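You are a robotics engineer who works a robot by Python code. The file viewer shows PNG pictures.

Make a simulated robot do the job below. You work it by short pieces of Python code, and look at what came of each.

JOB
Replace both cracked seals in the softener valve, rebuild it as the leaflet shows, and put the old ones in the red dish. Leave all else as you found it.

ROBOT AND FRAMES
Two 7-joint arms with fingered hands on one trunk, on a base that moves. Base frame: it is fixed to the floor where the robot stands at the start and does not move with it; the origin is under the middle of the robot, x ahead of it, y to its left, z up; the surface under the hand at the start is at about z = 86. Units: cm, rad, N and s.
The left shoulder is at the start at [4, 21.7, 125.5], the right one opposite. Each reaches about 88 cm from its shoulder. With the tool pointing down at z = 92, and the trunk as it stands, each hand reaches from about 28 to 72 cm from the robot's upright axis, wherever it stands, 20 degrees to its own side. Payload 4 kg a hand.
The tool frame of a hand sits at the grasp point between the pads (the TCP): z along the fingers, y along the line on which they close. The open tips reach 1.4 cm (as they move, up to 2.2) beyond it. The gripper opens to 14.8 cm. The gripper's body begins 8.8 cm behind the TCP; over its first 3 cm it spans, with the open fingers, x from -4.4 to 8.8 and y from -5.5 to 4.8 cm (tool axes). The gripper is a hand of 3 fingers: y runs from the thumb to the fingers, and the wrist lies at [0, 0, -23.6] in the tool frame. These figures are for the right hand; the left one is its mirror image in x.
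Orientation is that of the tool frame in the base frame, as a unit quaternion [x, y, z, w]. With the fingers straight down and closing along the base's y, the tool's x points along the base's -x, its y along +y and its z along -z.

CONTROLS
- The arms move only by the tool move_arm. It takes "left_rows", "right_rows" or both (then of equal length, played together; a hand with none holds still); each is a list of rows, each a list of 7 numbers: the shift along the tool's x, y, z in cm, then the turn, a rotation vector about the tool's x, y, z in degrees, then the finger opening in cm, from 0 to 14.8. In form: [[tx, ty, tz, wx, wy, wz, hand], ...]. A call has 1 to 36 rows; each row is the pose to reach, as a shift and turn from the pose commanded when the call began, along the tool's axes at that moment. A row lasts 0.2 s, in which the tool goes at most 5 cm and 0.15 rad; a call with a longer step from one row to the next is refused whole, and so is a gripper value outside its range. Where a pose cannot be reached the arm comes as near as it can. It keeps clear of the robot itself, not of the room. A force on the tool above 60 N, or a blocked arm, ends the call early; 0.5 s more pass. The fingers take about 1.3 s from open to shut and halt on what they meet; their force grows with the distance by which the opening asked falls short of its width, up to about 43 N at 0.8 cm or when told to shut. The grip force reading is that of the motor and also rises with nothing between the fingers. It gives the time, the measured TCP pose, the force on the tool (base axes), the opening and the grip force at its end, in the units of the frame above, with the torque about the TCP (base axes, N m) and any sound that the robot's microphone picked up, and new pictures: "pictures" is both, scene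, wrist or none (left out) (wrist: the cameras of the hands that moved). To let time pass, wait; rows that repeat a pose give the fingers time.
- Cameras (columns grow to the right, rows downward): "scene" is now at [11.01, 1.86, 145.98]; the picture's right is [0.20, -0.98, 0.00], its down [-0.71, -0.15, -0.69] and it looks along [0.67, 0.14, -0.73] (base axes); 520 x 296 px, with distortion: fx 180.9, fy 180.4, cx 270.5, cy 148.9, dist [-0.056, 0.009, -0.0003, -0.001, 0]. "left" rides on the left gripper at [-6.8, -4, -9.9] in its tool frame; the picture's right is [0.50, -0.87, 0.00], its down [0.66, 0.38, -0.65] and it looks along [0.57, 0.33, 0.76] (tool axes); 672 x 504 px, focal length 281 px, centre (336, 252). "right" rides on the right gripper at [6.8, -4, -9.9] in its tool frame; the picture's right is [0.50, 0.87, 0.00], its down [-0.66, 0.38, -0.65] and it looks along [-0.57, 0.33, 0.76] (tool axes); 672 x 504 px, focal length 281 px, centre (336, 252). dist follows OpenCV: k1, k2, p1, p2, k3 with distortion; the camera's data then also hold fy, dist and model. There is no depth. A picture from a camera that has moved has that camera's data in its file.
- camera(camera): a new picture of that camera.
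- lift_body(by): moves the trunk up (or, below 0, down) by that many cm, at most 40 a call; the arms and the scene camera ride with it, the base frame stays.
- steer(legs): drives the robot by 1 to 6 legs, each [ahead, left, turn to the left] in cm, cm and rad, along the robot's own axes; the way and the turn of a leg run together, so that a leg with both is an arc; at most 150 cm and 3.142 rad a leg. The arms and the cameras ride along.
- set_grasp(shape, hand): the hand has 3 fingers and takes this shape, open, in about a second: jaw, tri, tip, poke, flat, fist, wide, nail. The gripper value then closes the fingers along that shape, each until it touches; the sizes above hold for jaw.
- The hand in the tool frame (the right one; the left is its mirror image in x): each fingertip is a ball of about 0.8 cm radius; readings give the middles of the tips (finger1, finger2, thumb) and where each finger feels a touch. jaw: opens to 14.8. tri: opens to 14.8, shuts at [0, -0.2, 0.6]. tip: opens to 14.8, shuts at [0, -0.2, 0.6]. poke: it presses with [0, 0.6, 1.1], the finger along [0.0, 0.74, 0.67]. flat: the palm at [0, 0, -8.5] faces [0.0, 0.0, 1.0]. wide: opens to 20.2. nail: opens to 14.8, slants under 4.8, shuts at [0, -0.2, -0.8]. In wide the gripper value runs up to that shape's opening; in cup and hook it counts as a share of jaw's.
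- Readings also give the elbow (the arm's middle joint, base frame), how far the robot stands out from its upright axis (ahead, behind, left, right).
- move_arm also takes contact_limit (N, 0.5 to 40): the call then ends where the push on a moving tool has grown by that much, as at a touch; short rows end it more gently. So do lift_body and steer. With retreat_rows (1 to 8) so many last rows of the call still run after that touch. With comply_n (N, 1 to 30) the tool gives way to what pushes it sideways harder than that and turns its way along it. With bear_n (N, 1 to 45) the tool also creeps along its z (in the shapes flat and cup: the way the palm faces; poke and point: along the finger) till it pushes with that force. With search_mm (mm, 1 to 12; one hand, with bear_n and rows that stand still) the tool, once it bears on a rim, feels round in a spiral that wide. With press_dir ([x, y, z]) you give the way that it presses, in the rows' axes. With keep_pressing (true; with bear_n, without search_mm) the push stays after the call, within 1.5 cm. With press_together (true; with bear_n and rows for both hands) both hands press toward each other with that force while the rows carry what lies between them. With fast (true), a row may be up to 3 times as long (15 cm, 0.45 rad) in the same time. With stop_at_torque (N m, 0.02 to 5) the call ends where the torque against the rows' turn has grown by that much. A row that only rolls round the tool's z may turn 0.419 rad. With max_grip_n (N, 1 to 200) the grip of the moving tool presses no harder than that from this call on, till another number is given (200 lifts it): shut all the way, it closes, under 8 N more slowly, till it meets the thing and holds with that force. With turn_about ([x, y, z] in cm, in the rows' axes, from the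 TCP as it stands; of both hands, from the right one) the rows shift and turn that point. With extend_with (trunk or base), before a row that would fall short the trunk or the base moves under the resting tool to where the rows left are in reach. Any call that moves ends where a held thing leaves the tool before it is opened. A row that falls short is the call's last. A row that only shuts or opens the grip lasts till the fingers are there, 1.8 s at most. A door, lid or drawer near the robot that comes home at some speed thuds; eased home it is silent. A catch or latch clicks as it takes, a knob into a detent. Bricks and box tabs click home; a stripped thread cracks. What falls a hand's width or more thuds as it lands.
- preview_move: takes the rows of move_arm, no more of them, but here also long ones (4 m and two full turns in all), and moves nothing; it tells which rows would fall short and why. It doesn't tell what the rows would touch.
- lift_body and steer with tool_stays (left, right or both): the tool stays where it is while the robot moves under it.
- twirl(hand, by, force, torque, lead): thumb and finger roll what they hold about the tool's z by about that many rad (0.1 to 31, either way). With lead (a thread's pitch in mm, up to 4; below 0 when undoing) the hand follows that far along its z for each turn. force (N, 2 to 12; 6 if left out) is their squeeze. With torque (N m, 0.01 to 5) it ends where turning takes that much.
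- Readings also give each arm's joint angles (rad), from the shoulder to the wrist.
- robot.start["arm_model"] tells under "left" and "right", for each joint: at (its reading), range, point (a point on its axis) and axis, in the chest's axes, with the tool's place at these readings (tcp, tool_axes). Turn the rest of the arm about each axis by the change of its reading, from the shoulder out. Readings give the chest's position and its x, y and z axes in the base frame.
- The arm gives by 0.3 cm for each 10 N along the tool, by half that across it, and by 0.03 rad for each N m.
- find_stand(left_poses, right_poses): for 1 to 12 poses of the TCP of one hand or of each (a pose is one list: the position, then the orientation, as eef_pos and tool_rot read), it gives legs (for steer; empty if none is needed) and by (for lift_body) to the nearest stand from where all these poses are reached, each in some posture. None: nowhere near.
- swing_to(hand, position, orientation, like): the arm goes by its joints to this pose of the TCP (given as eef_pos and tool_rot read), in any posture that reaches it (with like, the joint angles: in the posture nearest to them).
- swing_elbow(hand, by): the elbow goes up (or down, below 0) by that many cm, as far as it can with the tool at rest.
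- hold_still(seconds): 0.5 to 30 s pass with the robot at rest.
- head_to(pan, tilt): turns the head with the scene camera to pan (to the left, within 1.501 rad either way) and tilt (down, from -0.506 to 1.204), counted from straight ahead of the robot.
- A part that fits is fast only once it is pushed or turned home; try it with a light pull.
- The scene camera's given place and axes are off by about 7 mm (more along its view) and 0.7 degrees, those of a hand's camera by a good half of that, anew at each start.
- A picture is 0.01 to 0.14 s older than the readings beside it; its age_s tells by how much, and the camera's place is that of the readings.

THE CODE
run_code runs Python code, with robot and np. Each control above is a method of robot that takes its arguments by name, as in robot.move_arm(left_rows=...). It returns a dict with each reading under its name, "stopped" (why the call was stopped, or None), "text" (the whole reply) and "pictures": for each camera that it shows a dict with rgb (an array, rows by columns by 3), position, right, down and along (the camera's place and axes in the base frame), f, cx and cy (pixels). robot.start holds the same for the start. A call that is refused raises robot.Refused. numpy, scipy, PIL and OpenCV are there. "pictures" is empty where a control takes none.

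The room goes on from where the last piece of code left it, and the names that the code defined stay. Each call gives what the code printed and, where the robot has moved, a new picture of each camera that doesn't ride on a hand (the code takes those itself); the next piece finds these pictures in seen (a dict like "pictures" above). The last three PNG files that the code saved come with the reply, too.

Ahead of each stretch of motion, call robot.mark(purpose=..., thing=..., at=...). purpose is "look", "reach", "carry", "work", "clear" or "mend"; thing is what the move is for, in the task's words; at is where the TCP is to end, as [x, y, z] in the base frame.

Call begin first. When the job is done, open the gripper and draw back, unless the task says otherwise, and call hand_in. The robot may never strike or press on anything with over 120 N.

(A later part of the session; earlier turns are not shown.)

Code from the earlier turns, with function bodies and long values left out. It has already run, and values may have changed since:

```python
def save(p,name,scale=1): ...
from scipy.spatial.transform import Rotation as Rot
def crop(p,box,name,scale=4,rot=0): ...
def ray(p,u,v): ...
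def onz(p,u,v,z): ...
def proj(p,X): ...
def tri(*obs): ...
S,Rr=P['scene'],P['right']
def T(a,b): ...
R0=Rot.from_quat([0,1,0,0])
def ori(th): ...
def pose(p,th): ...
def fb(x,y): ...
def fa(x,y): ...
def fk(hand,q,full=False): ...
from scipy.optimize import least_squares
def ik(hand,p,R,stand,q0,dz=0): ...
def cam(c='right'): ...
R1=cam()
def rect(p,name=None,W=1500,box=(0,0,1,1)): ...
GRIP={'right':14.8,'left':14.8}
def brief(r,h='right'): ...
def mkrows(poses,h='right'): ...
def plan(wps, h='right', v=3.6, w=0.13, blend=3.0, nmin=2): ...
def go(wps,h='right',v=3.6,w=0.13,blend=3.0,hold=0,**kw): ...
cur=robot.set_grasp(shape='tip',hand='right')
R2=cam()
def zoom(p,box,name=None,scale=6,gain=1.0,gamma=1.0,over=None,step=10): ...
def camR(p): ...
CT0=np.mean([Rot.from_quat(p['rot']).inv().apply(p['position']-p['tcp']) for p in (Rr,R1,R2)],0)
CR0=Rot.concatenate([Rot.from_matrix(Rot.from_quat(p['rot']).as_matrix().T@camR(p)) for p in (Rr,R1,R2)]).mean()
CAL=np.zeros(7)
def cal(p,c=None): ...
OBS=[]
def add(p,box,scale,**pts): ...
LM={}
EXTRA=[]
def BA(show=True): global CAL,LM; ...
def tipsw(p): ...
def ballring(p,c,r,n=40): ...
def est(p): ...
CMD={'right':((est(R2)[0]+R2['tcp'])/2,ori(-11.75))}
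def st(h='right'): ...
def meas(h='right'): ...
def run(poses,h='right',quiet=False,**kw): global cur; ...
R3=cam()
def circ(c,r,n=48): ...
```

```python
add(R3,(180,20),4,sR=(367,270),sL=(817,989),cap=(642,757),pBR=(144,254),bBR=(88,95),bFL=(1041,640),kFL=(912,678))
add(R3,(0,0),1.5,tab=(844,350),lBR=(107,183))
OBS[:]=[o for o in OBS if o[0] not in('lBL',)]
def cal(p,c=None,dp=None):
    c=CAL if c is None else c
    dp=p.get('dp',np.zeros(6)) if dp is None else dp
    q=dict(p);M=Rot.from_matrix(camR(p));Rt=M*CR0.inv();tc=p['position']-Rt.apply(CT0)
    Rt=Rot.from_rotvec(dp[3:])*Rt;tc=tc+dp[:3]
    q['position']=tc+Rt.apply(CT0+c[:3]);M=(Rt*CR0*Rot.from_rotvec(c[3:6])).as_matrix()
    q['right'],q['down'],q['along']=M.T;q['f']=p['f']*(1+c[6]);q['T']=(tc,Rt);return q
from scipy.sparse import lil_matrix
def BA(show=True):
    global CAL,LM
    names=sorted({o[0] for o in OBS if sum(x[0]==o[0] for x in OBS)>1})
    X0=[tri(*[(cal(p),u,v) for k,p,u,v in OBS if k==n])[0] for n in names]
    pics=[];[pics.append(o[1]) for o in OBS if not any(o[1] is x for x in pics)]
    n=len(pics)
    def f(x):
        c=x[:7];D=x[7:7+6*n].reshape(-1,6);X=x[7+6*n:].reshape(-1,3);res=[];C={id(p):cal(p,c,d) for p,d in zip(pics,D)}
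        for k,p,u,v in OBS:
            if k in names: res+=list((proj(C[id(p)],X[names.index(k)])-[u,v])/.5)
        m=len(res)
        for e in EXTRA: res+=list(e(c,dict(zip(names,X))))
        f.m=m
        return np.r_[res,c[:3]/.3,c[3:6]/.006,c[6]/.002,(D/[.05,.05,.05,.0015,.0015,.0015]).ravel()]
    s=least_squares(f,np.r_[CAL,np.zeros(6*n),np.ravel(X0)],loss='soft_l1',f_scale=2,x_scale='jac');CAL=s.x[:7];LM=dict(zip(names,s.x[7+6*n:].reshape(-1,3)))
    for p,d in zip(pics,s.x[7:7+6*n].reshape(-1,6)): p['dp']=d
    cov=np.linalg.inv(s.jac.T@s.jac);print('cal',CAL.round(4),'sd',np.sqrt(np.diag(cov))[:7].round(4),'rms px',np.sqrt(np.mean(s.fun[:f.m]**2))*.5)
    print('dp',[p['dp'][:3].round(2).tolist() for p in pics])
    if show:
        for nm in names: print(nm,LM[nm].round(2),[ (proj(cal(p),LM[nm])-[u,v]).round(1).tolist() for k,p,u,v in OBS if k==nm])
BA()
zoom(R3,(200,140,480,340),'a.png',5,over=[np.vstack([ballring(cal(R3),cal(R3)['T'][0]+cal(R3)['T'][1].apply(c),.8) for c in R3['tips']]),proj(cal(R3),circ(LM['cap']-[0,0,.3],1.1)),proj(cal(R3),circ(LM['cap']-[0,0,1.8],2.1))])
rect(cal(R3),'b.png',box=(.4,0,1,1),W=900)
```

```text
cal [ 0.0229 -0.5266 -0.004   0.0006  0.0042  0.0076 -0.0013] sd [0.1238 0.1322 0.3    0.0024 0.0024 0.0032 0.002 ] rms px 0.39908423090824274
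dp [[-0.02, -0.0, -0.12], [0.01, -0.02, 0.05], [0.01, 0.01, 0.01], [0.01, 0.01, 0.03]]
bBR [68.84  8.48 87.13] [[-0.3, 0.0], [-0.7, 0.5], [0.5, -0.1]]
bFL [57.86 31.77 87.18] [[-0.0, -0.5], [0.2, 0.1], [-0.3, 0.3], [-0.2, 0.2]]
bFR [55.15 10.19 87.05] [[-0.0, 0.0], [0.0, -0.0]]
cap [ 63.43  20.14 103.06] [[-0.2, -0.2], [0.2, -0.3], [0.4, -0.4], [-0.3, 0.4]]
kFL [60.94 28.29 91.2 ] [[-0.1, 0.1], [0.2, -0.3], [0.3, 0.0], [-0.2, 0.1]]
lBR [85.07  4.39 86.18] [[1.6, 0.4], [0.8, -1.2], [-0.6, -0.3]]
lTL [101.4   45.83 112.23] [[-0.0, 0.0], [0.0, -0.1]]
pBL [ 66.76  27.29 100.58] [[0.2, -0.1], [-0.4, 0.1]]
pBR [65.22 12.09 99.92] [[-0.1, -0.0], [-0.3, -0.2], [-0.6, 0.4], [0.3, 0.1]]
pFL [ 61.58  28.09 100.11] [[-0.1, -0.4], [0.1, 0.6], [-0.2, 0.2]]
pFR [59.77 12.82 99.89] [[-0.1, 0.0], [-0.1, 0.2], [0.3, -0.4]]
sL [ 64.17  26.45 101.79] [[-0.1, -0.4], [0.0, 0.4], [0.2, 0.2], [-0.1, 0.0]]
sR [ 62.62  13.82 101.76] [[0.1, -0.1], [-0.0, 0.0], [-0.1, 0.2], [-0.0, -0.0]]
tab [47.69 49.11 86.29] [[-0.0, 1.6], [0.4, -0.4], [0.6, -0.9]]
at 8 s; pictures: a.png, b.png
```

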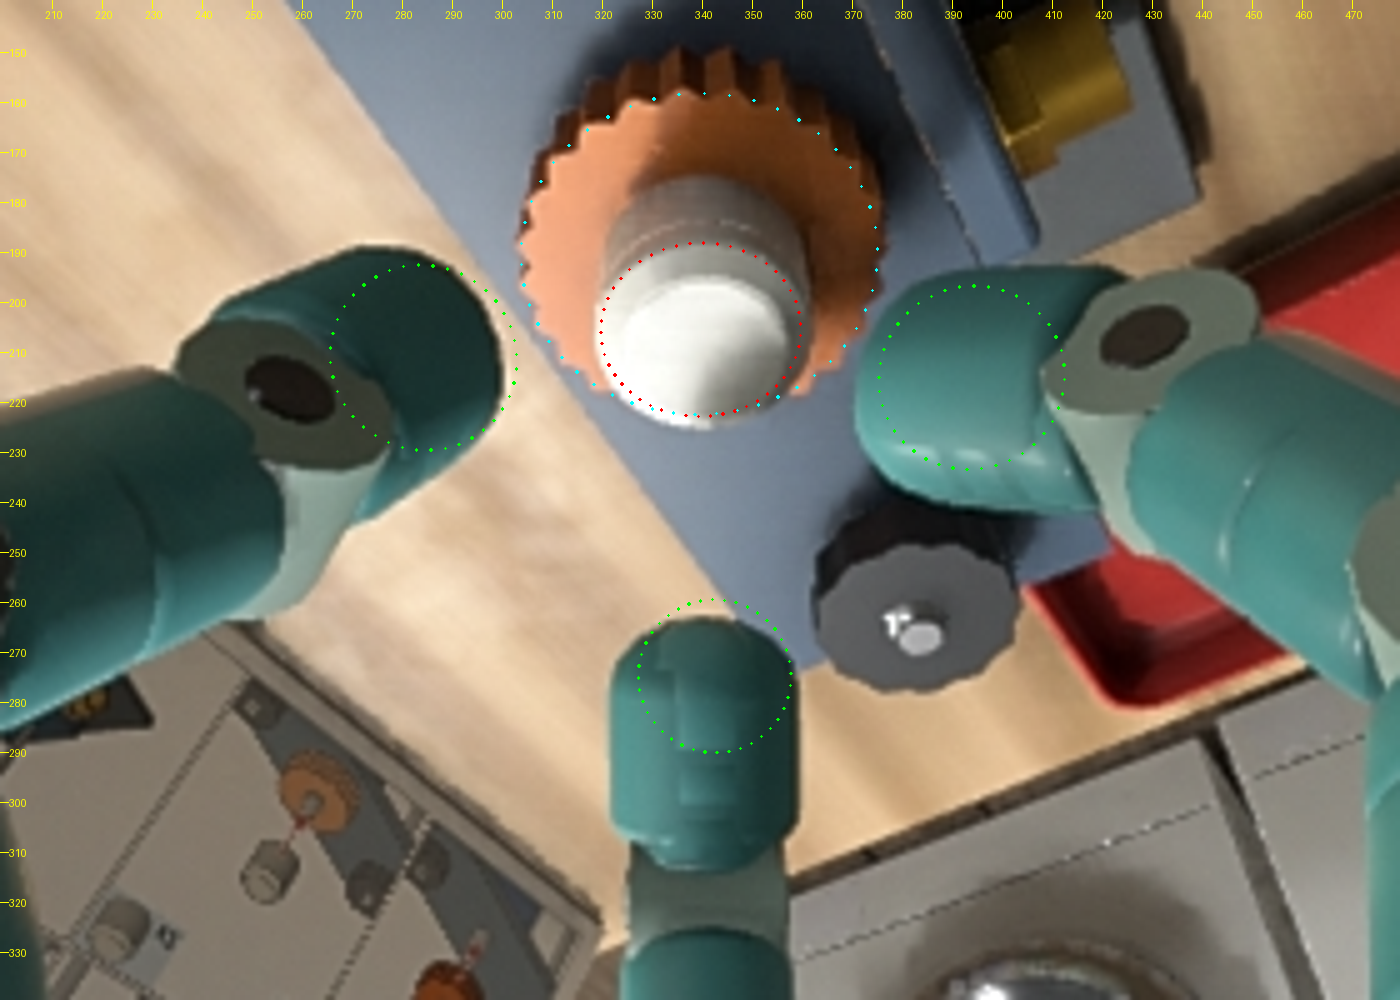

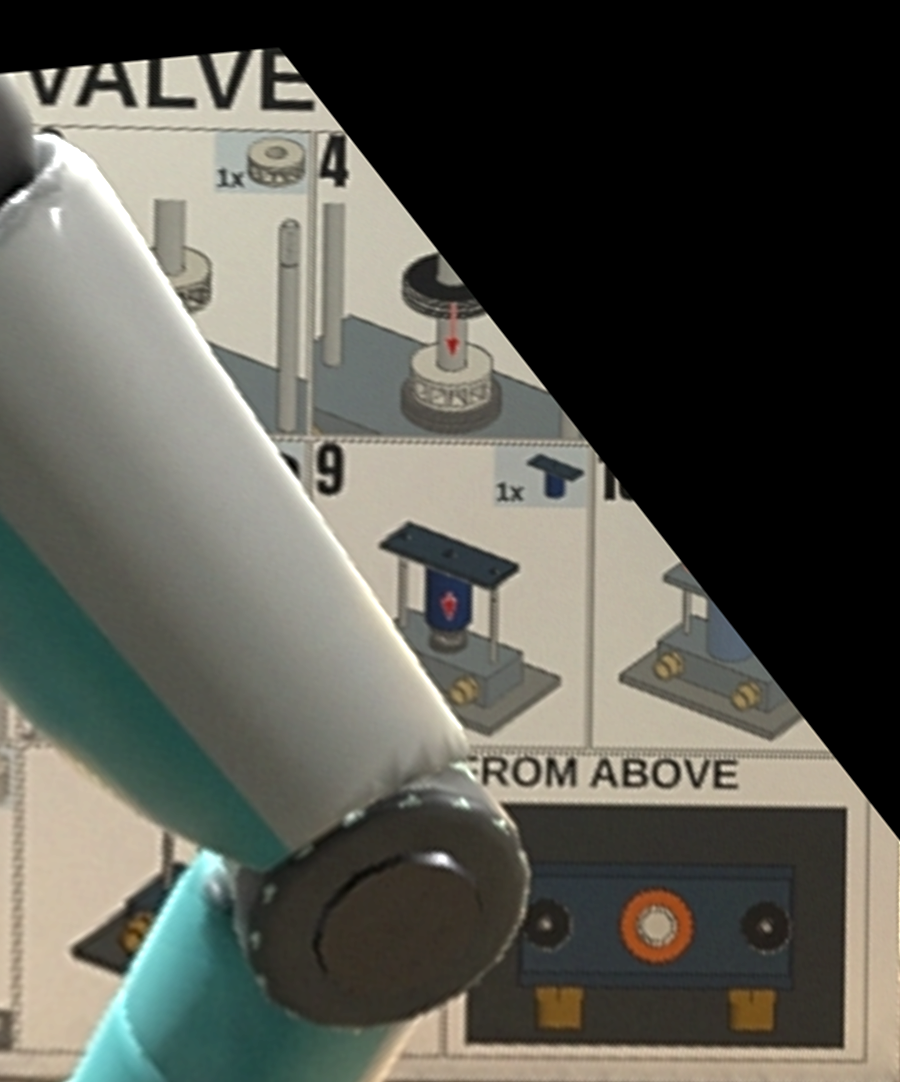

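```python
def tipcon(c,L):
    out=[]
    for p,u in ((R3,340.3),(R2,340.3)):
        q=cal(p,c);out.append((proj(q,q['T'][0]+q['T'][1].apply(p['tips'][1]))[0]-u)/.8)
    return out
EXTRA[:]=[tipcon];BA(False);print(LM['cap'],LM['sR'],LM['sL'])
def sync(p,k=1.0):
    m=(est(p)[0]+p['tcp'])/2;CMD['right']=(CMD['right'][0]+k*(m-CMD['right'][0]),CMD['right'][1]);return m
def tcpfor(c,z,th,off=(0,-.3)):
    return np.r_[np.array(c[:2])-ori(th).apply([off[0],off[1],0])[:2],z]
def tipcirc(t=None):
    t=np.array(cur['right_fingertips'] if t is None else t);A=np.c_[2*t[:,:2],np.ones(3)];s=np.linalg.solve(A,(t[:,:2]**2).sum(1))
    return np.r_[s[:2],t[:,2].mean()].round(3),round(float(np.sqrt(s[2]+s[0]**2+s[1]**2)),3)
def grip(g,n=1,**kw):
    p,R=st();return run([(p,R,g)]*n,**kw)
sync(R3,.8)
ROD=(LM['cap'][:2]*2+LM['sR'][:2]+LM['sL'][:2])/4;print(ROD)
t=tcpfor(ROD,102.8,24)
robot.mark(purpose='reach',thing='white cap of the valve',at=list(t))
go([(t,24,3.8)],v=2.5)
grip(0,max_grip_n=18);print(tipcirc())
R4=cam();zoom(R4,(200,120,480,340),'a.png',5)
```

```text
cal [ 0.0693 -0.4096 -0.0292  0.0007  0.0043  0.0063 -0.0014] sd [0.1181 0.0756 0.2998 0.0024 0.0024 0.0031 0.002 ] rms px 0.4001713859344478
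dp [[-0.06, -0.02, -0.13], [0.01, -0.01, 0.04], [0.01, 0.01, 0.01], [0.03, 0.02, 0.03]]
[ 63.36580168  20.24060374 103.08903895] [ 62.56246274  13.91761131 101.79181211] [ 64.09314329  26.54814857 101.82096721]
[63.34680234 20.23674184]
t 9.0 pos [ 63.27  20.35 102.92] ang [23.8 -0.  -0.1] F [0.9, 0.4, -0.7] M [0.03, 0.0, 0.01] w 3.88 gf 0.0 stop None
   tips [[2.31, 1.32, 0.49], [-2.27, 1.38, 0.5], [0.03, -2.71, 0.59]] j [1.635, 0.534, -1.628, 1.679, -2.117, 1.871, 1.97]
    right joints allow a turn about the tool's z of : [1.396, -5.061]
   meas-target [ 0.05 -0.16  0.12]
t 10.4 pos [ 63.28  20.45 102.96] ang [23.8  0.1 -0.1] F [0.4, 1.0, 0.1] M [0.03, 0.03, 0.0] w 2.15 gf 12.7 stop None
   tips [[1.43, 0.91, 0.56], [-1.22, 0.76, 0.57], [-0.01, -1.92, 0.62]] j [1.635, 0.534, -1.628, 1.677, -2.119, 1.871, 1.97]
    left_mean force : [-0.27, -0.06, 0.05]
    right_mean force : [0.07, -0.13, 0.03]
    right_touch : [[1.01, 0.51, 0.52], [-0.74, 0.42, 0.54], [-0.01, -1.37, 0.48]]
    right joints allow a turn about the tool's z of : [1.396, -5.061]
   meas-target [ 0.06 -0.06  0.16]
(array([ 0.165, -0.228,  0.583]), 1.701)
at 10 s; pictures: scene, a.png
```

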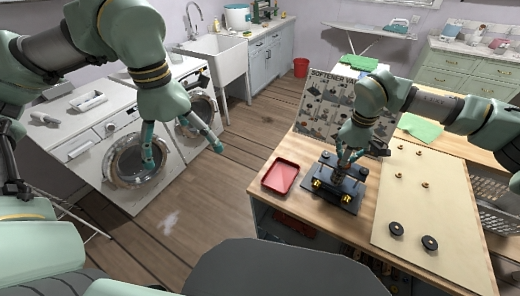

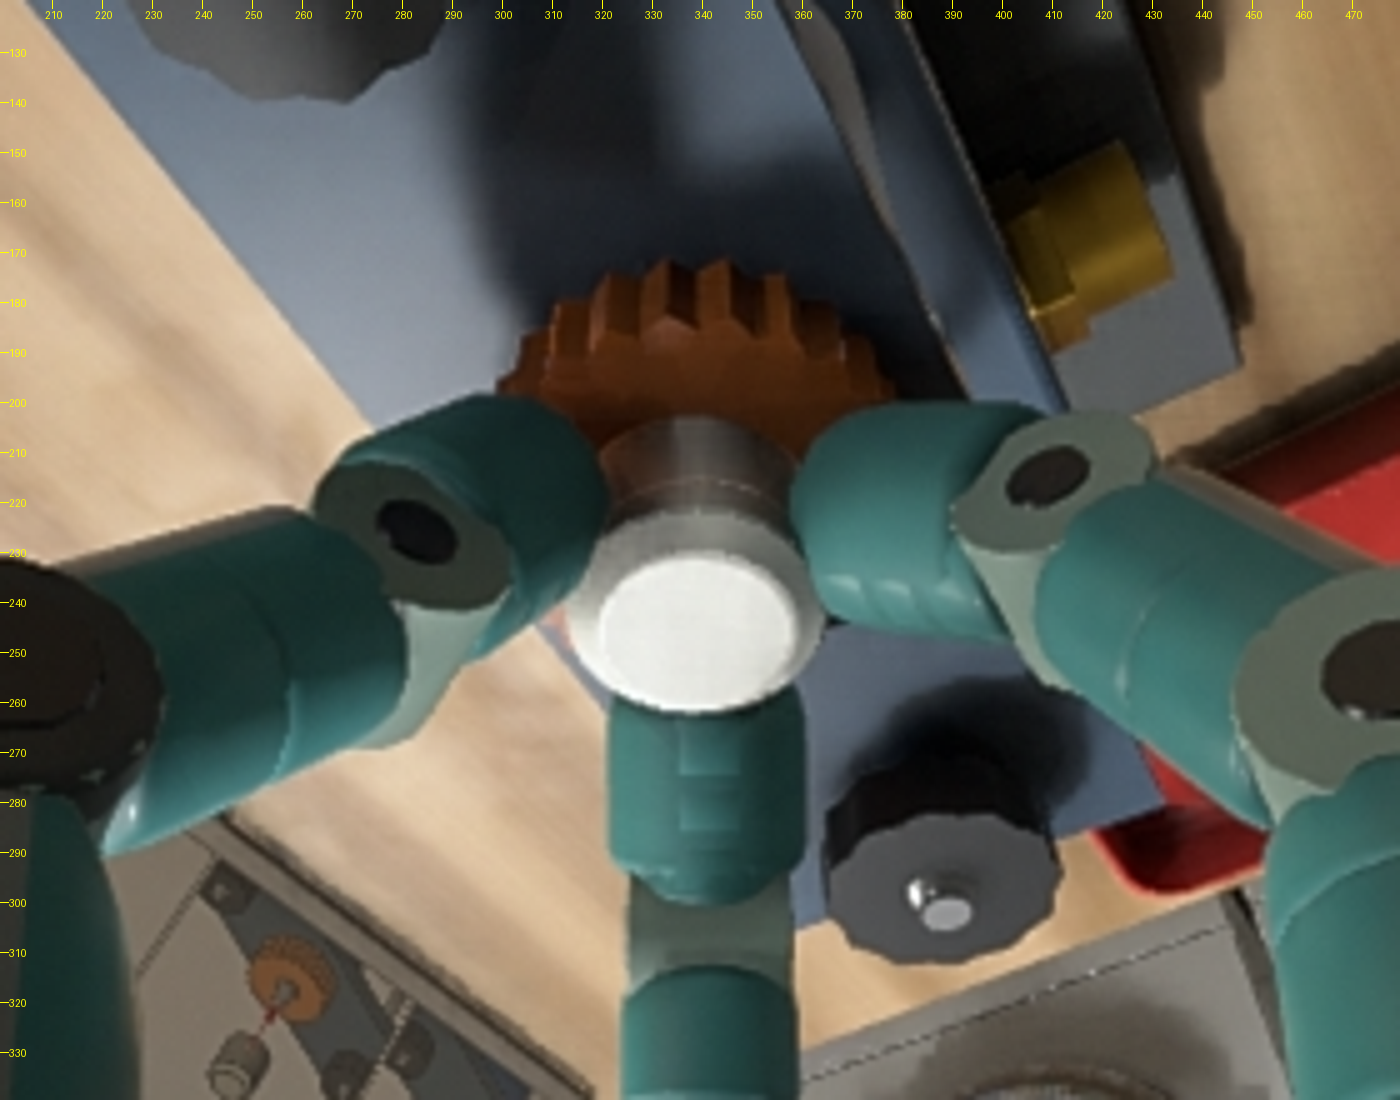

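```python
add(R4,(200,120),5,cap=(697,633),sL=(946,913),bFL=(1243,366))
p,R=st()
robot.mark(purpose='work',thing='white cap of the valve',at=list(p+[0,0,3]))
run([(p+[0,0,dz],R,0) for dz in (.15,.3,.5,.75,1.1,1.6,2.2,3.0)],contact_limit=10)
R5=cam();zoom(R5,(200,120,480,340),'a.png',5)
```

```text
t 12.8 pos [ 63.21  20.55 105.93] ang [23.8 -0.  -0.1] F [0.8, -0.6, -0.4] M [-0.01, -0.04, -0.03] w 2.18 gf 12.7 stop None
   tips [[1.39, 0.84, 0.52], [-1.22, 0.75, 0.53], [0.01, -1.85, 0.45]] j [1.693, 0.529, -1.62, 1.67, -2.087, 1.918, 1.944]
    right_touch : [[1.12, 0.55, 0.32], [-0.69, 0.58, 0.28], [0.06, -1.4, 0.4]]
    right joints allow a turn about the tool's z of : [1.571, -5.061]
    heard : pop
   meas-target [-0.01  0.04  0.13]
at 13 s; pictures: scene, a.png
```

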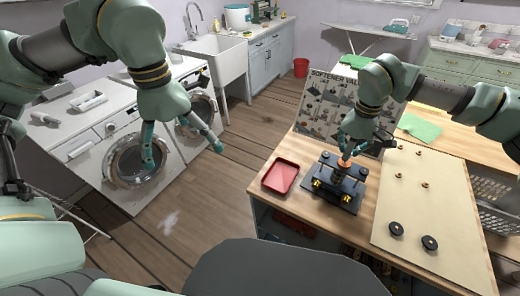

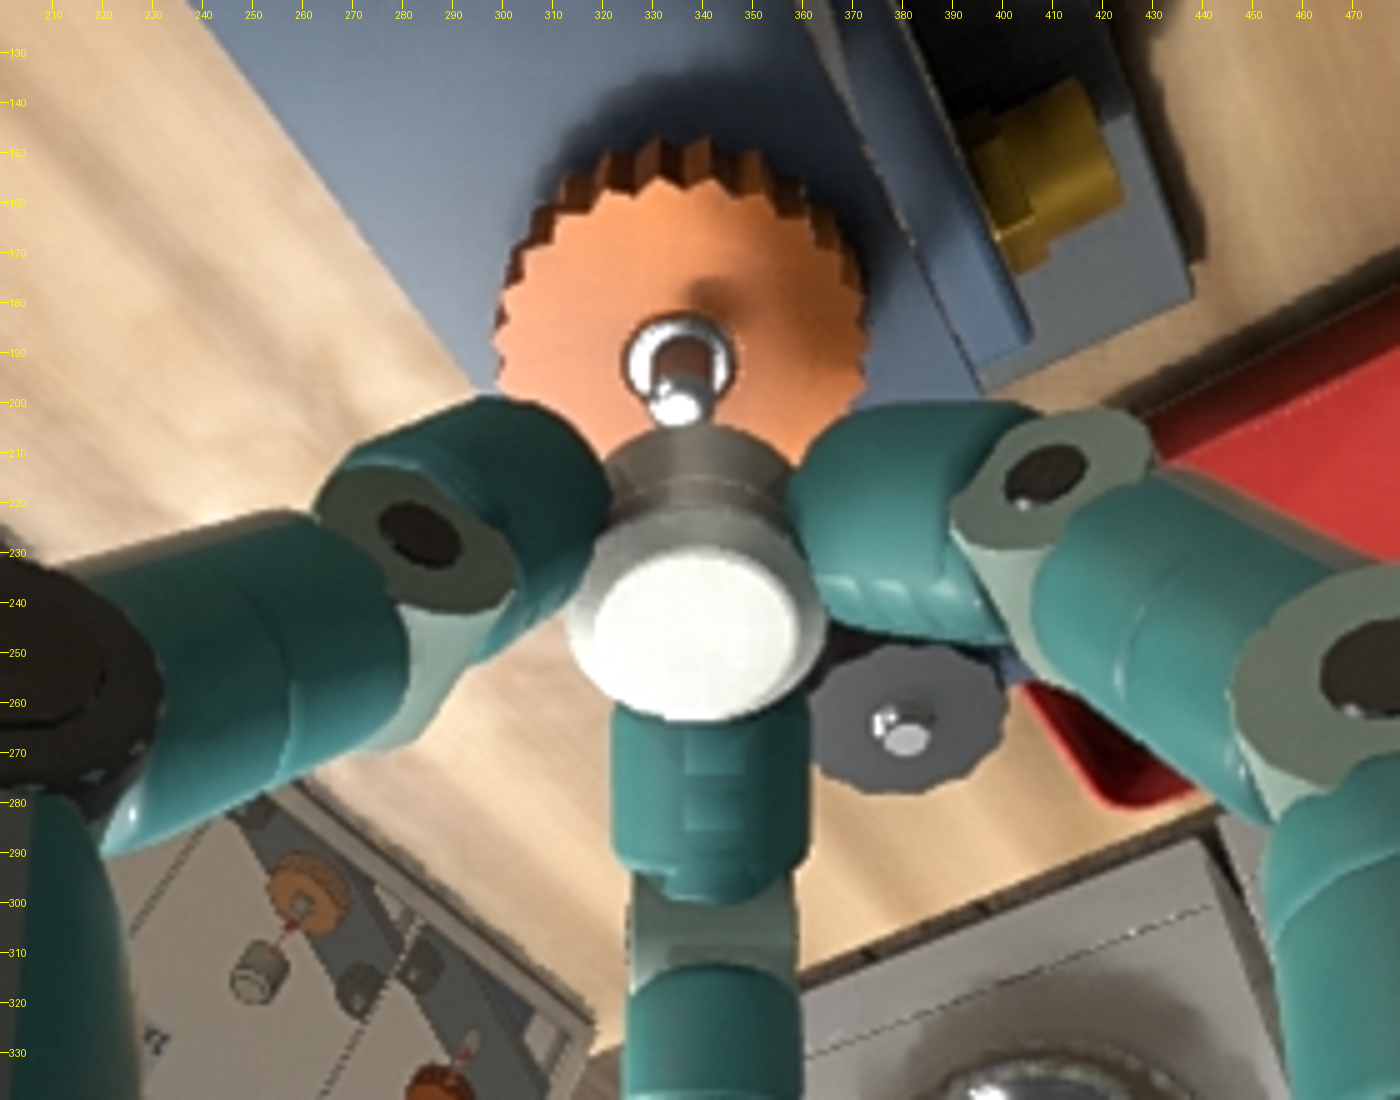

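```python
add(R5,(200,120),5,sL=(905,738),bFL=(1195,296),kFL=(1033,340),stub=(675,409))
PARK={'cap':(71,-14.5),'gear':(63.5,-14.5)}
t=tcpfor(PARK['cap'],88.3,24)
robot.mark(purpose='carry',thing='white cap of the valve',at=list(t))
go([((66,6,107),24,0),(t+[0,0,8],24,0),(t+[0,0,1.3],24,0)],blend=8,v=4)
R6=cam();print(sync(R6))
save(R6,'a.png',2)
```

```text
t 16.6 pos [ 70.71 -14.1   89.57] ang [23.7  0.  -0. ] F [0.0, 0.0, -0.1] M [-0.03, 0.05, 0.04] w 2.17 gf 13.0 stop None
   tips [[1.39, 0.84, 0.52], [-1.22, 0.75, 0.53], [0.01, -1.85, 0.45]] j [1.396, 1.094, -1.707, 1.344, -2.025, 1.504, 1.246]
    right_touch : [[1.15, 0.53, 0.37], [-0.76, 0.42, 0.3], [-0.01, -1.41, 0.39]]
    right joints allow a turn about the tool's z of : [1.745, -4.189]
   meas-target [-0.17  0.13 -0.03]
[ 70.7652761  -14.08746176  89.56894179]
at 17 s; pictures: scene, a.png
```

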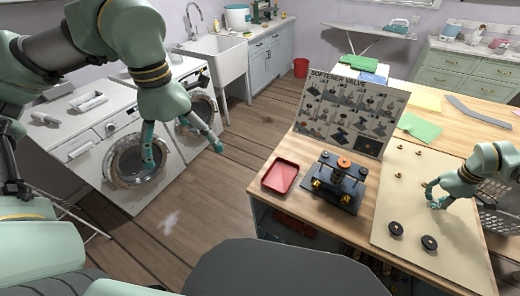

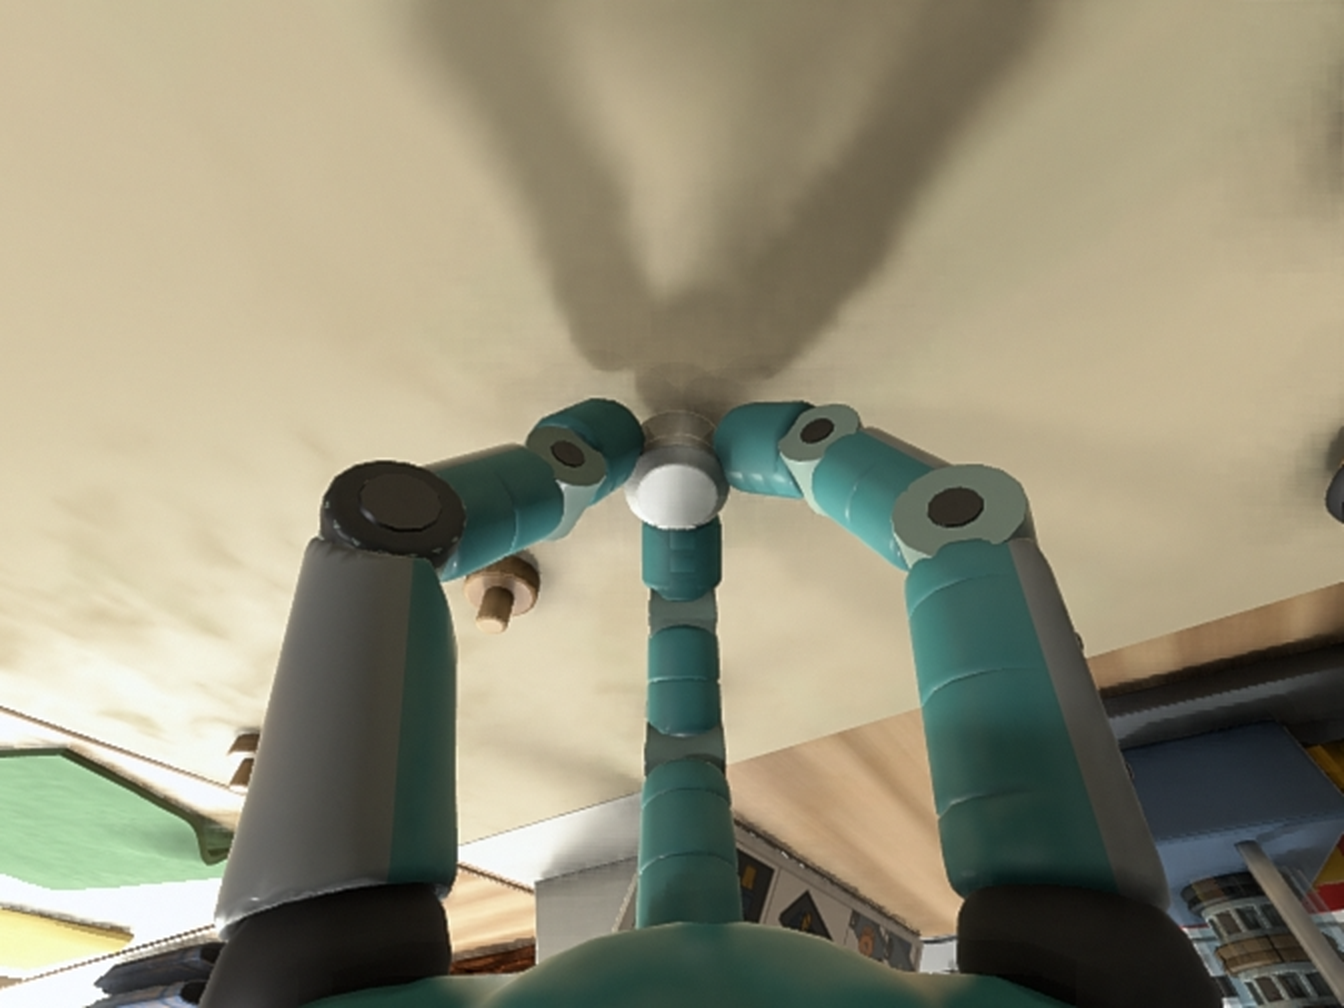

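```python
def down(dz,lim=3,step=.25,g=None,**kw):
    p,R=st();g=GRIP['right'] if g is None else g;n=int(np.ceil(dz/step))
    return run([(p-[0,0,dz*(i+1)/n],R,g) for i in range(n)],contact_limit=lim,**kw)
down(2.0,2.5)
R7=cam();print(est(R7)[0])
zoom(R7,(540,370,672,504),'a.png',8,gamma=.8).rotate(180).save('a.png')
zoom(R7,(200,120,480,340),'b.png',4)
```

```text
t 18.7 pos [ 70.91 -14.19  88.24] ang [23.7  0.1 -0. ] F [0.8, 0.2, -0.3] M [0.03, -0.02, 0.0] w 2.19 gf 15.3 stop stopped in row 8 (right hand): the force on the tool changed by as much as was asked; the commanded pose now lies on the row's line, as far along as the tool got
   tips [[1.39, 0.84, 0.52], [-1.22, 0.75, 0.53], [0.01, -1.85, 0.45]] j [1.365, 1.084, -1.7, 1.326, -2.019, 1.473, 1.251]
    right_touch : [[0.95, 0.49, 0.48], [-0.83, 0.48, 0.3], [0.05, -1.4, 0.41]]
    right joints allow a turn about the tool's z of : [1.745, -4.189]
    stopped in row 8 (right hand) : the force on the tool changed by as much as was asked; the commanded pose now lies on the row's line, as far along as the tool got
   meas-target [ 0.14 -0.1   0.67]
[ 70.69690565 -14.25896461  88.18196248]
at 19 s; pictures: scene, a.png, b.png
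```

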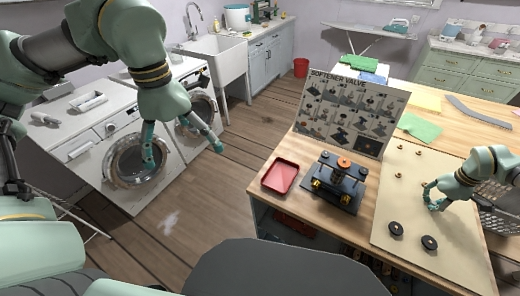

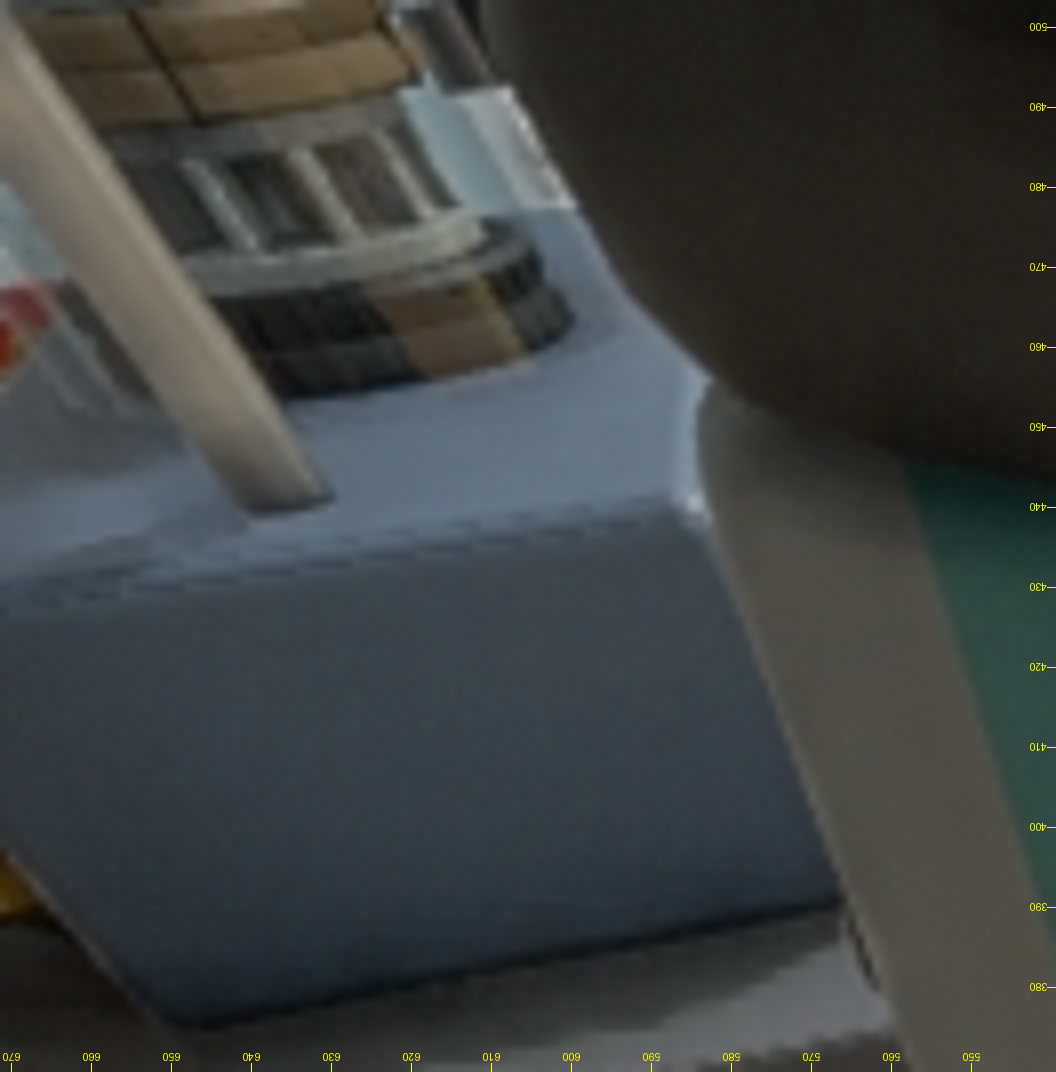

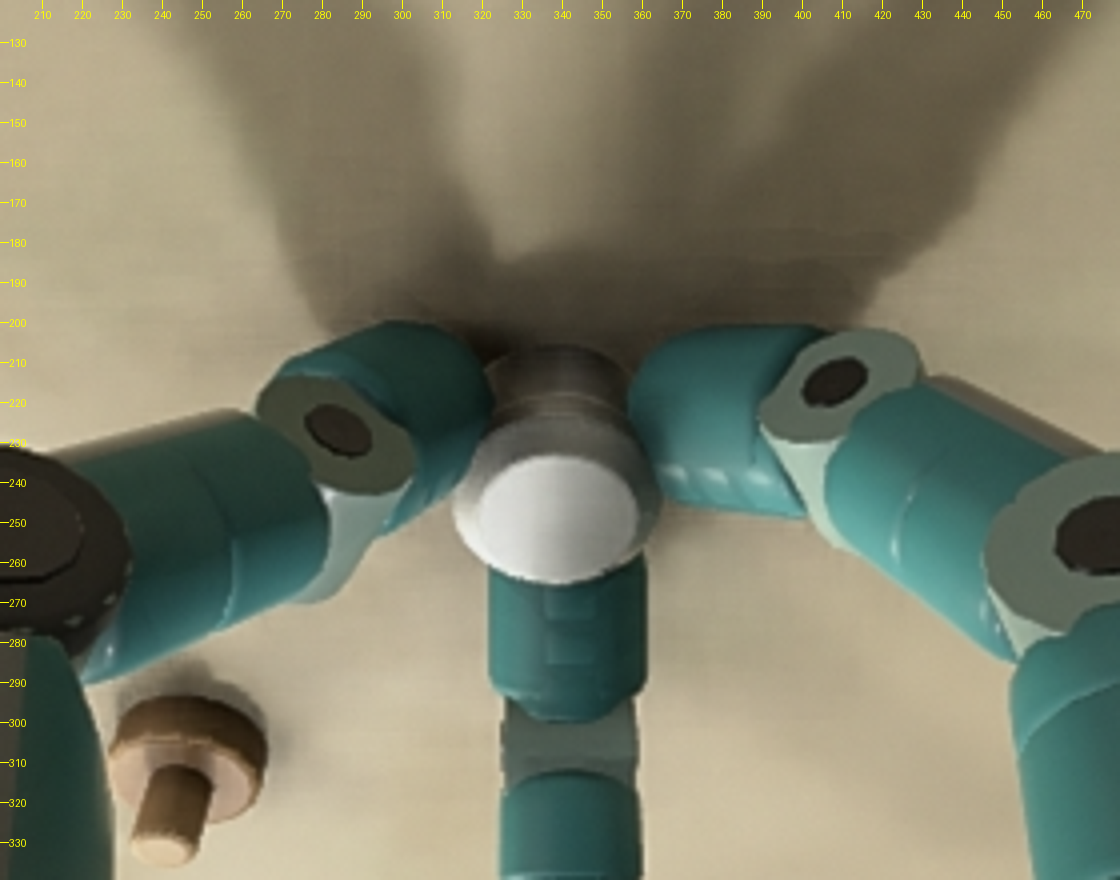

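```python
def intool(p,X,c=None):
    tc,Rt=cal(p,c)['T'];return Rt.inv().apply(np.array(X)-tc)
def capcon(c,L): return (intool(R4,L['cap'],c)[:2]-[.16,-.235])/.05
EXTRA[:]=[tipcon,capcon];BA(False);print(LM['cap'],LM['sR'],LM['sL'])
ROD=(LM['cap'][:2]*2+LM['sR'][:2]+LM['sL'][:2])/4;print(ROD)
sync(R7,.5);PLACED={'cap':st()[0].copy()}
p,R=st()
robot.mark(purpose='clear',thing='white cap of the valve',at=list(p+[0,0,5]))
grip(3.8,quiet=True)
t=tcpfor(ROD,104.2,24,(0,-.15))
robot.mark(purpose='reach',thing='orange wheel of the valve',at=list(tcpfor(ROD,101.5,24,(0,-.15))))
go([(p+[0,0,6],24,4.4),((66,6,107.5),24,5.8),(t+[0,0,3],24,5.8),(t,24,5.8)],blend=5,v=4,hold=1)
R8=cam();print(sync(R8))
zoom(R8,(180,20,520,330),'a.png',4,over=[proj(cal(R8),np.array(list(LM.values()))),proj(cal(R8),circ(np.r_[ROD,101.27],2.12))])
```

```text
cal [ 0.1354 -0.4333 -0.029   0.0018  0.0038  0.0064 -0.0015] sd [0.0857 0.058  0.2992 0.0021 0.0021 0.0029 0.002 ] rms px 0.39304468600313636
dp [[-0.07, -0.07, -0.15], [-0.01, -0.01, 0.03], [0.01, 0.01, 0.01], [-0.01, 0.02, 0.02], [0.0, -0.02, -0.01], [0.03, 0.09, 0.04]]
[ 63.2302239   20.14732796 103.13467021] [ 62.45944     13.84244726 101.77823269] [ 64.03774122  26.50000485 101.72604989]
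[63.23940725 20.15927701]
t 24.5 pos [ 63.19  20.51 103.99] ang [23.7 -0.  -0.1] F [0.3, 0.5, -0.4] M [0.0, 0.0, 0.03] w 5.66 gf 0.1 stop None
   tips [[3.14, 1.82, 0.59], [-3.11, 1.73, 0.58], [0.01, -3.7, 0.53]] j [1.637, 0.536, -1.592, 1.681, -2.136, 1.918, 1.95]
    right joints allow a turn about the tool's z of : [1.396, -5.061]
   meas-target [ 0.01  0.21 -0.21]
[ 63.11819519  20.45678269 104.0239657 ]
at 24 s; pictures: scene, a.png
```

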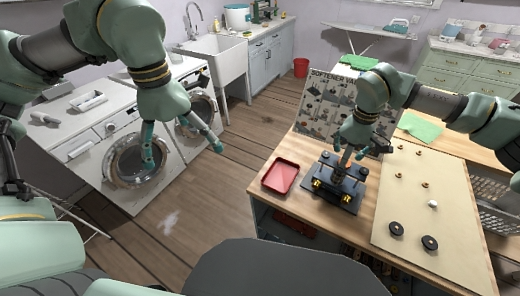

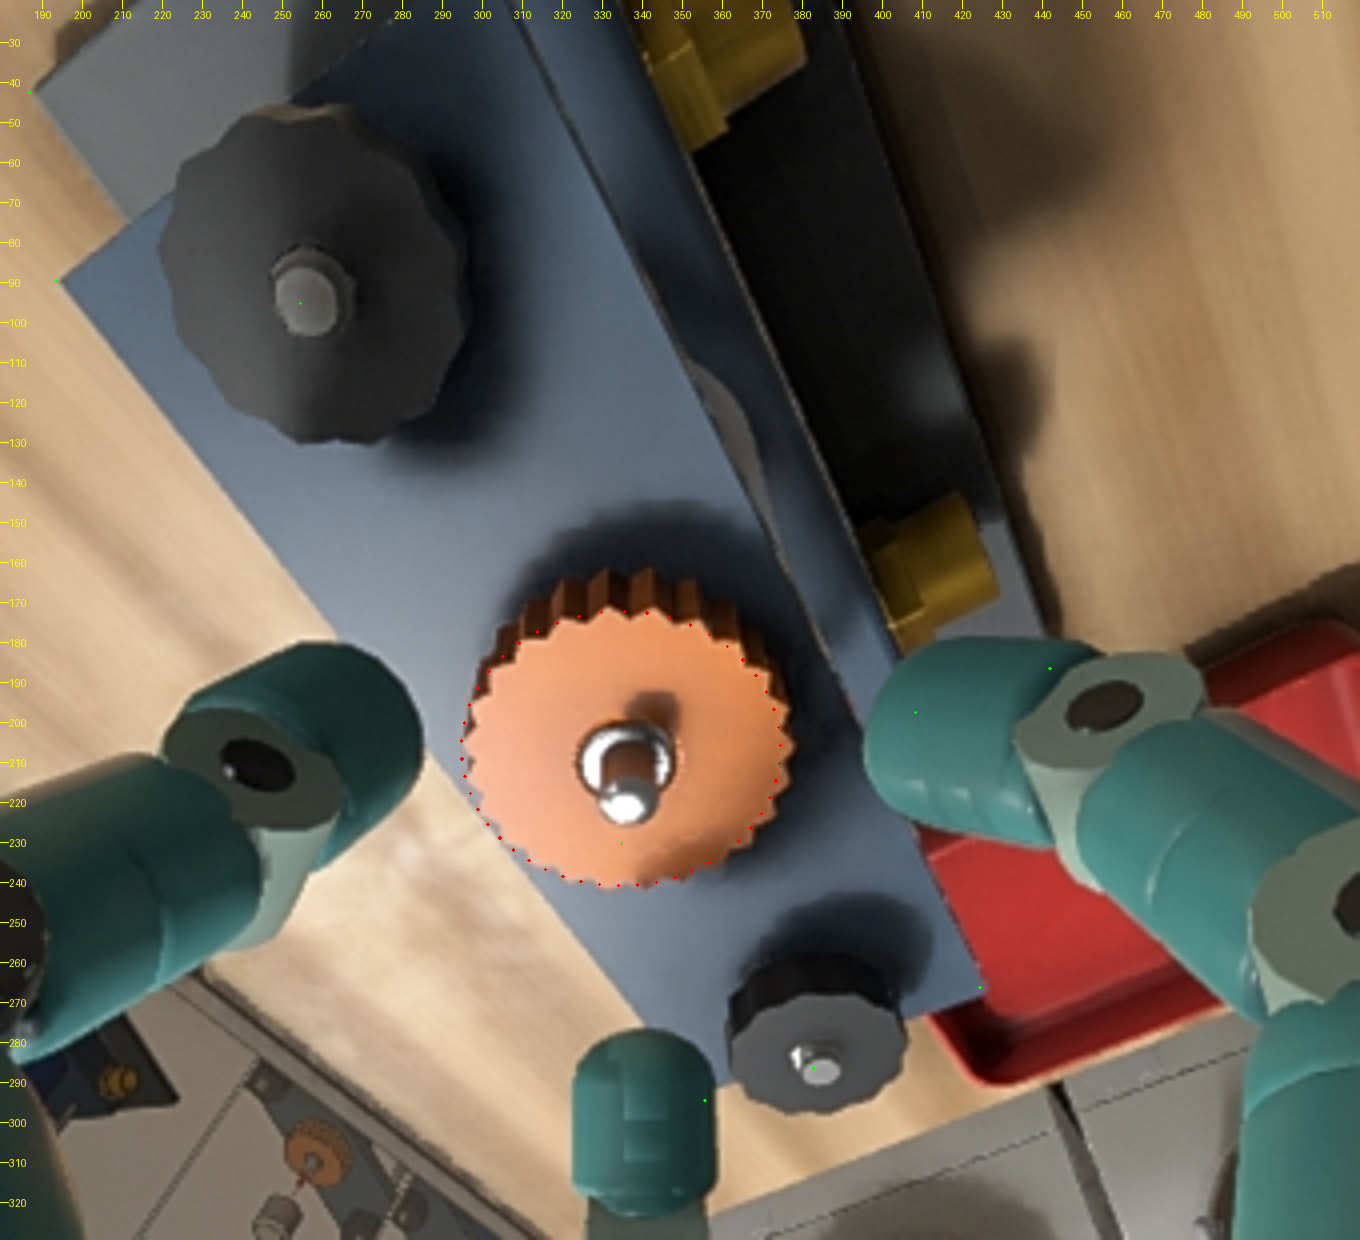

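```python
add(R8,(180,20),4,sR=(306,301),sL=(820,1071),pBR=(61,282),bBR=(34,94),pFL=(985,988),stub=(626,807))
def loc(p,setcmd=True):
    ob=[(k,u,v) for k,q,u,v in OBS if q is p and k in LM]
    m=(p['tcp']-est(p)[0])/2
    def f(d):
        q=cal(p,None,d);return np.r_[np.ravel([(proj(q,LM[k])-[u,v])/.5 for k,u,v in ob]),(d-np.r_[m,0,0,0])/[.08,.08,.08,.0015,.0015,.0015]]
    s=least_squares(f,np.zeros(6),x_scale='jac');p['dp']=s.x;tc,Rt=cal(p)['T']
    print('loc',tc.round(2),(Rt*R0.inv()).as_euler('zyx',degrees=True).round(2),'res',(s.fun[:-6]*.5).round(1))
    if setcmd: CMD['right']=(tc.copy(),CMD['right'][1])
    return tc
loc(R8)
t=tcpfor(ROD,101.5,24,(0,-.1))
go([(t,24,5.4)],v=2.0)
grip(0,max_grip_n=12);print(tipcirc())
R9=cam();print(est(R9)[0]);zoom(R9,(200,120,480,340),'a.png',4)
p,R=st()
robot.mark(purpose='work',thing='orange wheel of the valve',at=list(p+[0,0,3.5]))
run([(p+[0,0,dz],R,0) for dz in (.25,.6,1.1,1.6,2.1,2.6,3.1,3.6)],contact_limit=8);print(tipcirc())
R10=cam();zoom(R10,(200,120,480,340),'b.png',4)
```

```text
loc [ 63.12  20.38 104.01] [23.79  0.03 -0.07] res [ 0.1  0.4 -0.3 -0.2  0.  -0.4 -0.2 -0.2  0.2  0.1]
t 25.4 pos [ 63.32  20.32 101.55] ang [23.7  0.1 -0.1] F [-1.3, 0.4, -0.5] M [-0.03, -0.01, 0.0] w 5.49 gf 0.1 stop None
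   tips [[2.99, 1.82, 0.61], [-3.01, 1.79, 0.56], [-0.06, -3.51, 0.55]] j [1.59, 0.539, -1.6, 1.679, -2.161, 1.88, 1.963]
    right joints allow a turn about the tool's z of : [1.396, -5.061]
   meas-target [0.12 0.07 0.05]
t 26.6 pos [ 63.32  20.32 101.58] ang [23.7 -0.  -0.1] F [-0.2, -0.4, -0.6] M [0.0, -0.01, 0.03] w 4.12 gf 11.2 stop None
   tips [[2.38, 1.47, 0.55], [-2.13, 1.19, 0.47], [-0.01, -2.83, 0.5]] j [1.59, 0.539, -1.6, 1.679, -2.161, 1.881, 1.963]
    left_mean force : [0.06, -0.08, 0.01]
    right_mean force : [-0.15, -0.16, -0.08]
    right_touch : [[1.96, 1.07, 0.5], [-1.71, 0.91, 0.46], [0.12, -2.18, 0.46]]
    right joints allow a turn about the tool's z of : [1.396, -5.061]
   meas-target [0.12 0.07 0.08]
(array([ 0.216, -0.142,  0.507]), 2.698)
[ 63.30623282  20.22842523 101.61206815]
t 28.8 pos [ 63.36  20.25 105.38] ang [23.7 -0.  -0.1] F [-0.4, -0.4, -0.8] M [-0.01, 0.01, 0.02] w 4.03 gf 12.0 stop None
   tips [[2.37, 1.34, 0.61], [-2.13, 1.19, 0.47], [-0.01, -2.83, 0.5]] j [1.662, 0.539, -1.59, 1.674, -2.124, 1.937, 1.93]
    right_touch : [[2.03, 0.97, 0.65], [-1.59, 0.95, 0.49], [0.1, -2.3, 0.55]]
    right joints allow a turn about the tool's z of : [1.571, -5.061]
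   meas-target [ 0.16 -0.    0.28]
(array([ 0.168, -0.167,  0.527]), 2.669)
at 29 s; pictures: scene, a.png, b.png
```

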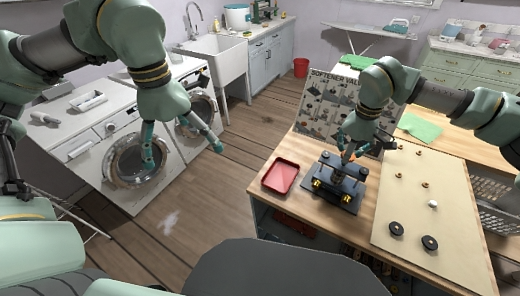

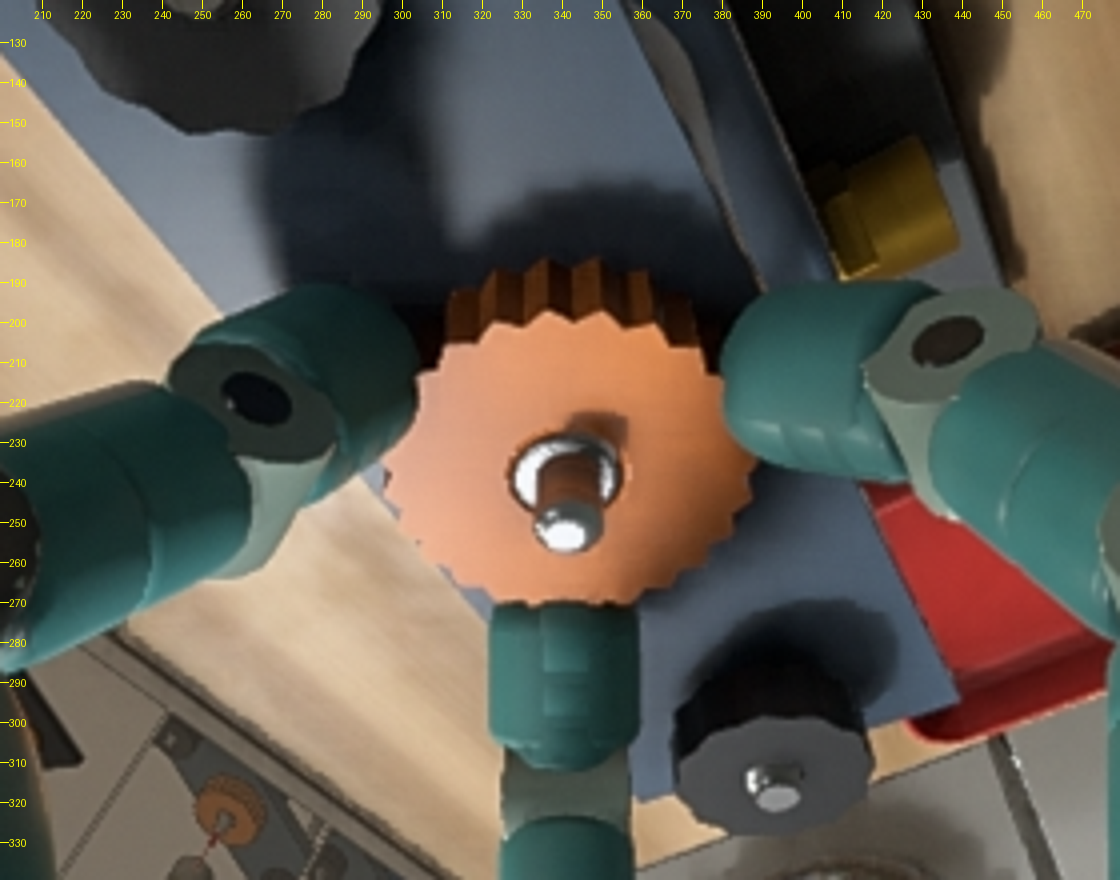

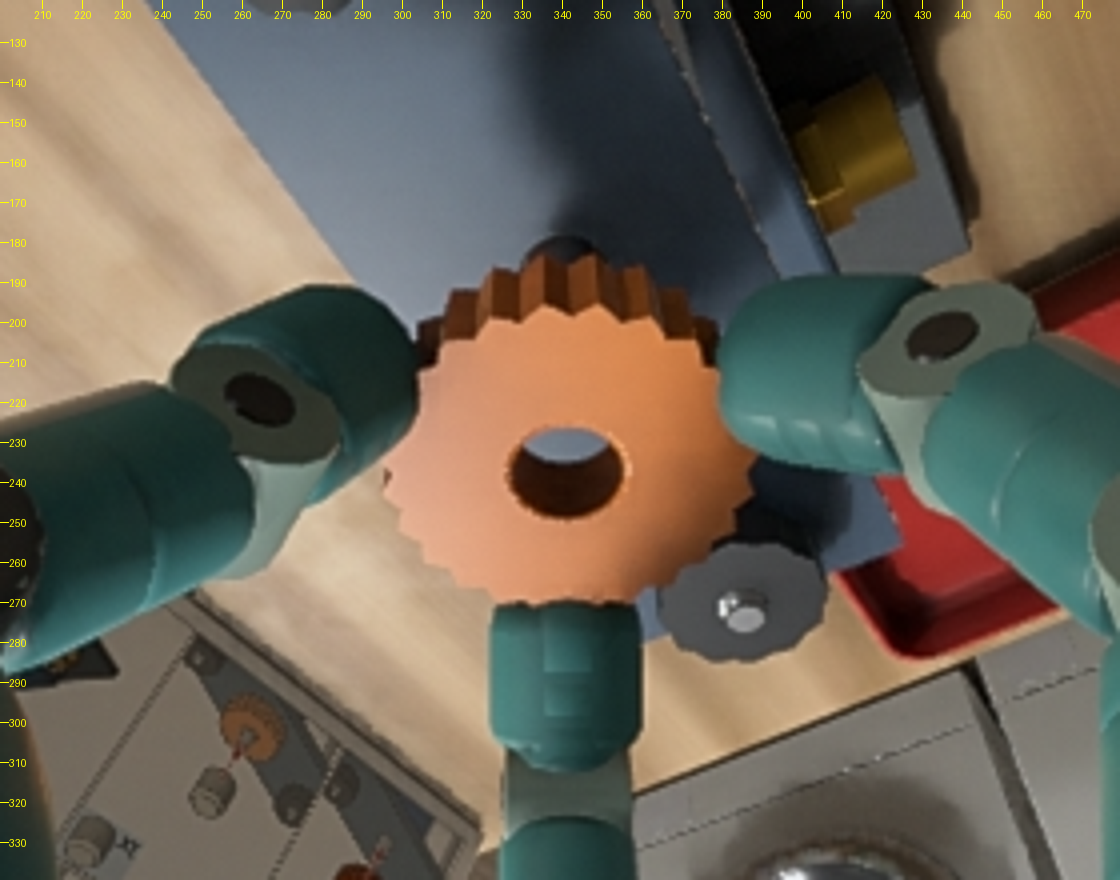

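```python
PARK['gear']=(64,-17)
t=tcpfor(PARK['gear'],88.08,24,(.17,-.17))
robot.mark(purpose='carry',thing='orange wheel of the valve',at=list(t))
go([((63.5,6,107),24,0),(t+[0,0,8],24,0),(t+[0,0,.9],24,0)],blend=8,v=4)
R11=cam();print(sync(R11,.7))
down(1.4,2.5)
R12=cam();print(est(R12)[0])
save(R11,'a.png',2)
```

```text
t 32.9 pos [ 64.04 -16.8   89.2 ] ang [23.7  0.  -0. ] F [-1.2, 0.1, 0.5] M [0.04, 0.0, -0.02] w 4.0 gf 11.9 stop None
   tips [[2.31, 1.3, 0.5], [-2.23, 1.11, 0.64], [-0.05, -2.76, 0.58]] j [1.351, 1.285, -1.707, 1.618, -2.073, 1.452, 1.36]
    right_touch : [[1.95, 0.93, 0.49], [-1.61, 0.84, 0.58], [0.15, -2.28, 0.48]]
    right joints allow a turn about the tool's z of : [1.745, -4.363]
   meas-target [-0.05 -0.02  0.22]
[ 64.02384001 -16.78816828  89.16846091]
t 34.6 pos [ 64.17 -16.86  88.37] ang [23.7 -0.  -0.1] F [-0.4, 1.0, 0.7] M [0.0, -0.06, 0.01] w 4.0 gf 12.6 stop stopped in row 6 (right hand): the force on the tool changed by as much as was asked; the commanded pose now lies on the row's line, as far along as the tool got
   tips [[2.34, 1.35, 0.48], [-2.08, 1.2, 0.65], [-0.05, -2.76, 0.58]] j [1.332, 1.278, -1.705, 1.607, -2.072, 1.431, 1.365]
    right_touch : [[1.94, 0.92, 0.49], [-1.67, 0.88, 0.62], [0.07, -2.27, 0.47]]
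    right joints allow a turn about the tool's z of : [1.745, -4.363]
    stopped in row 6 (right hand) : the force on the tool changed by as much as was asked; the commanded pose now lies on the row's line, as far along as the tool got
   meas-target [ 0.13 -0.08  0.66]
[ 64.07077793 -16.82758002  88.25372688]
at 35 s; pictures: scene, a.png
```

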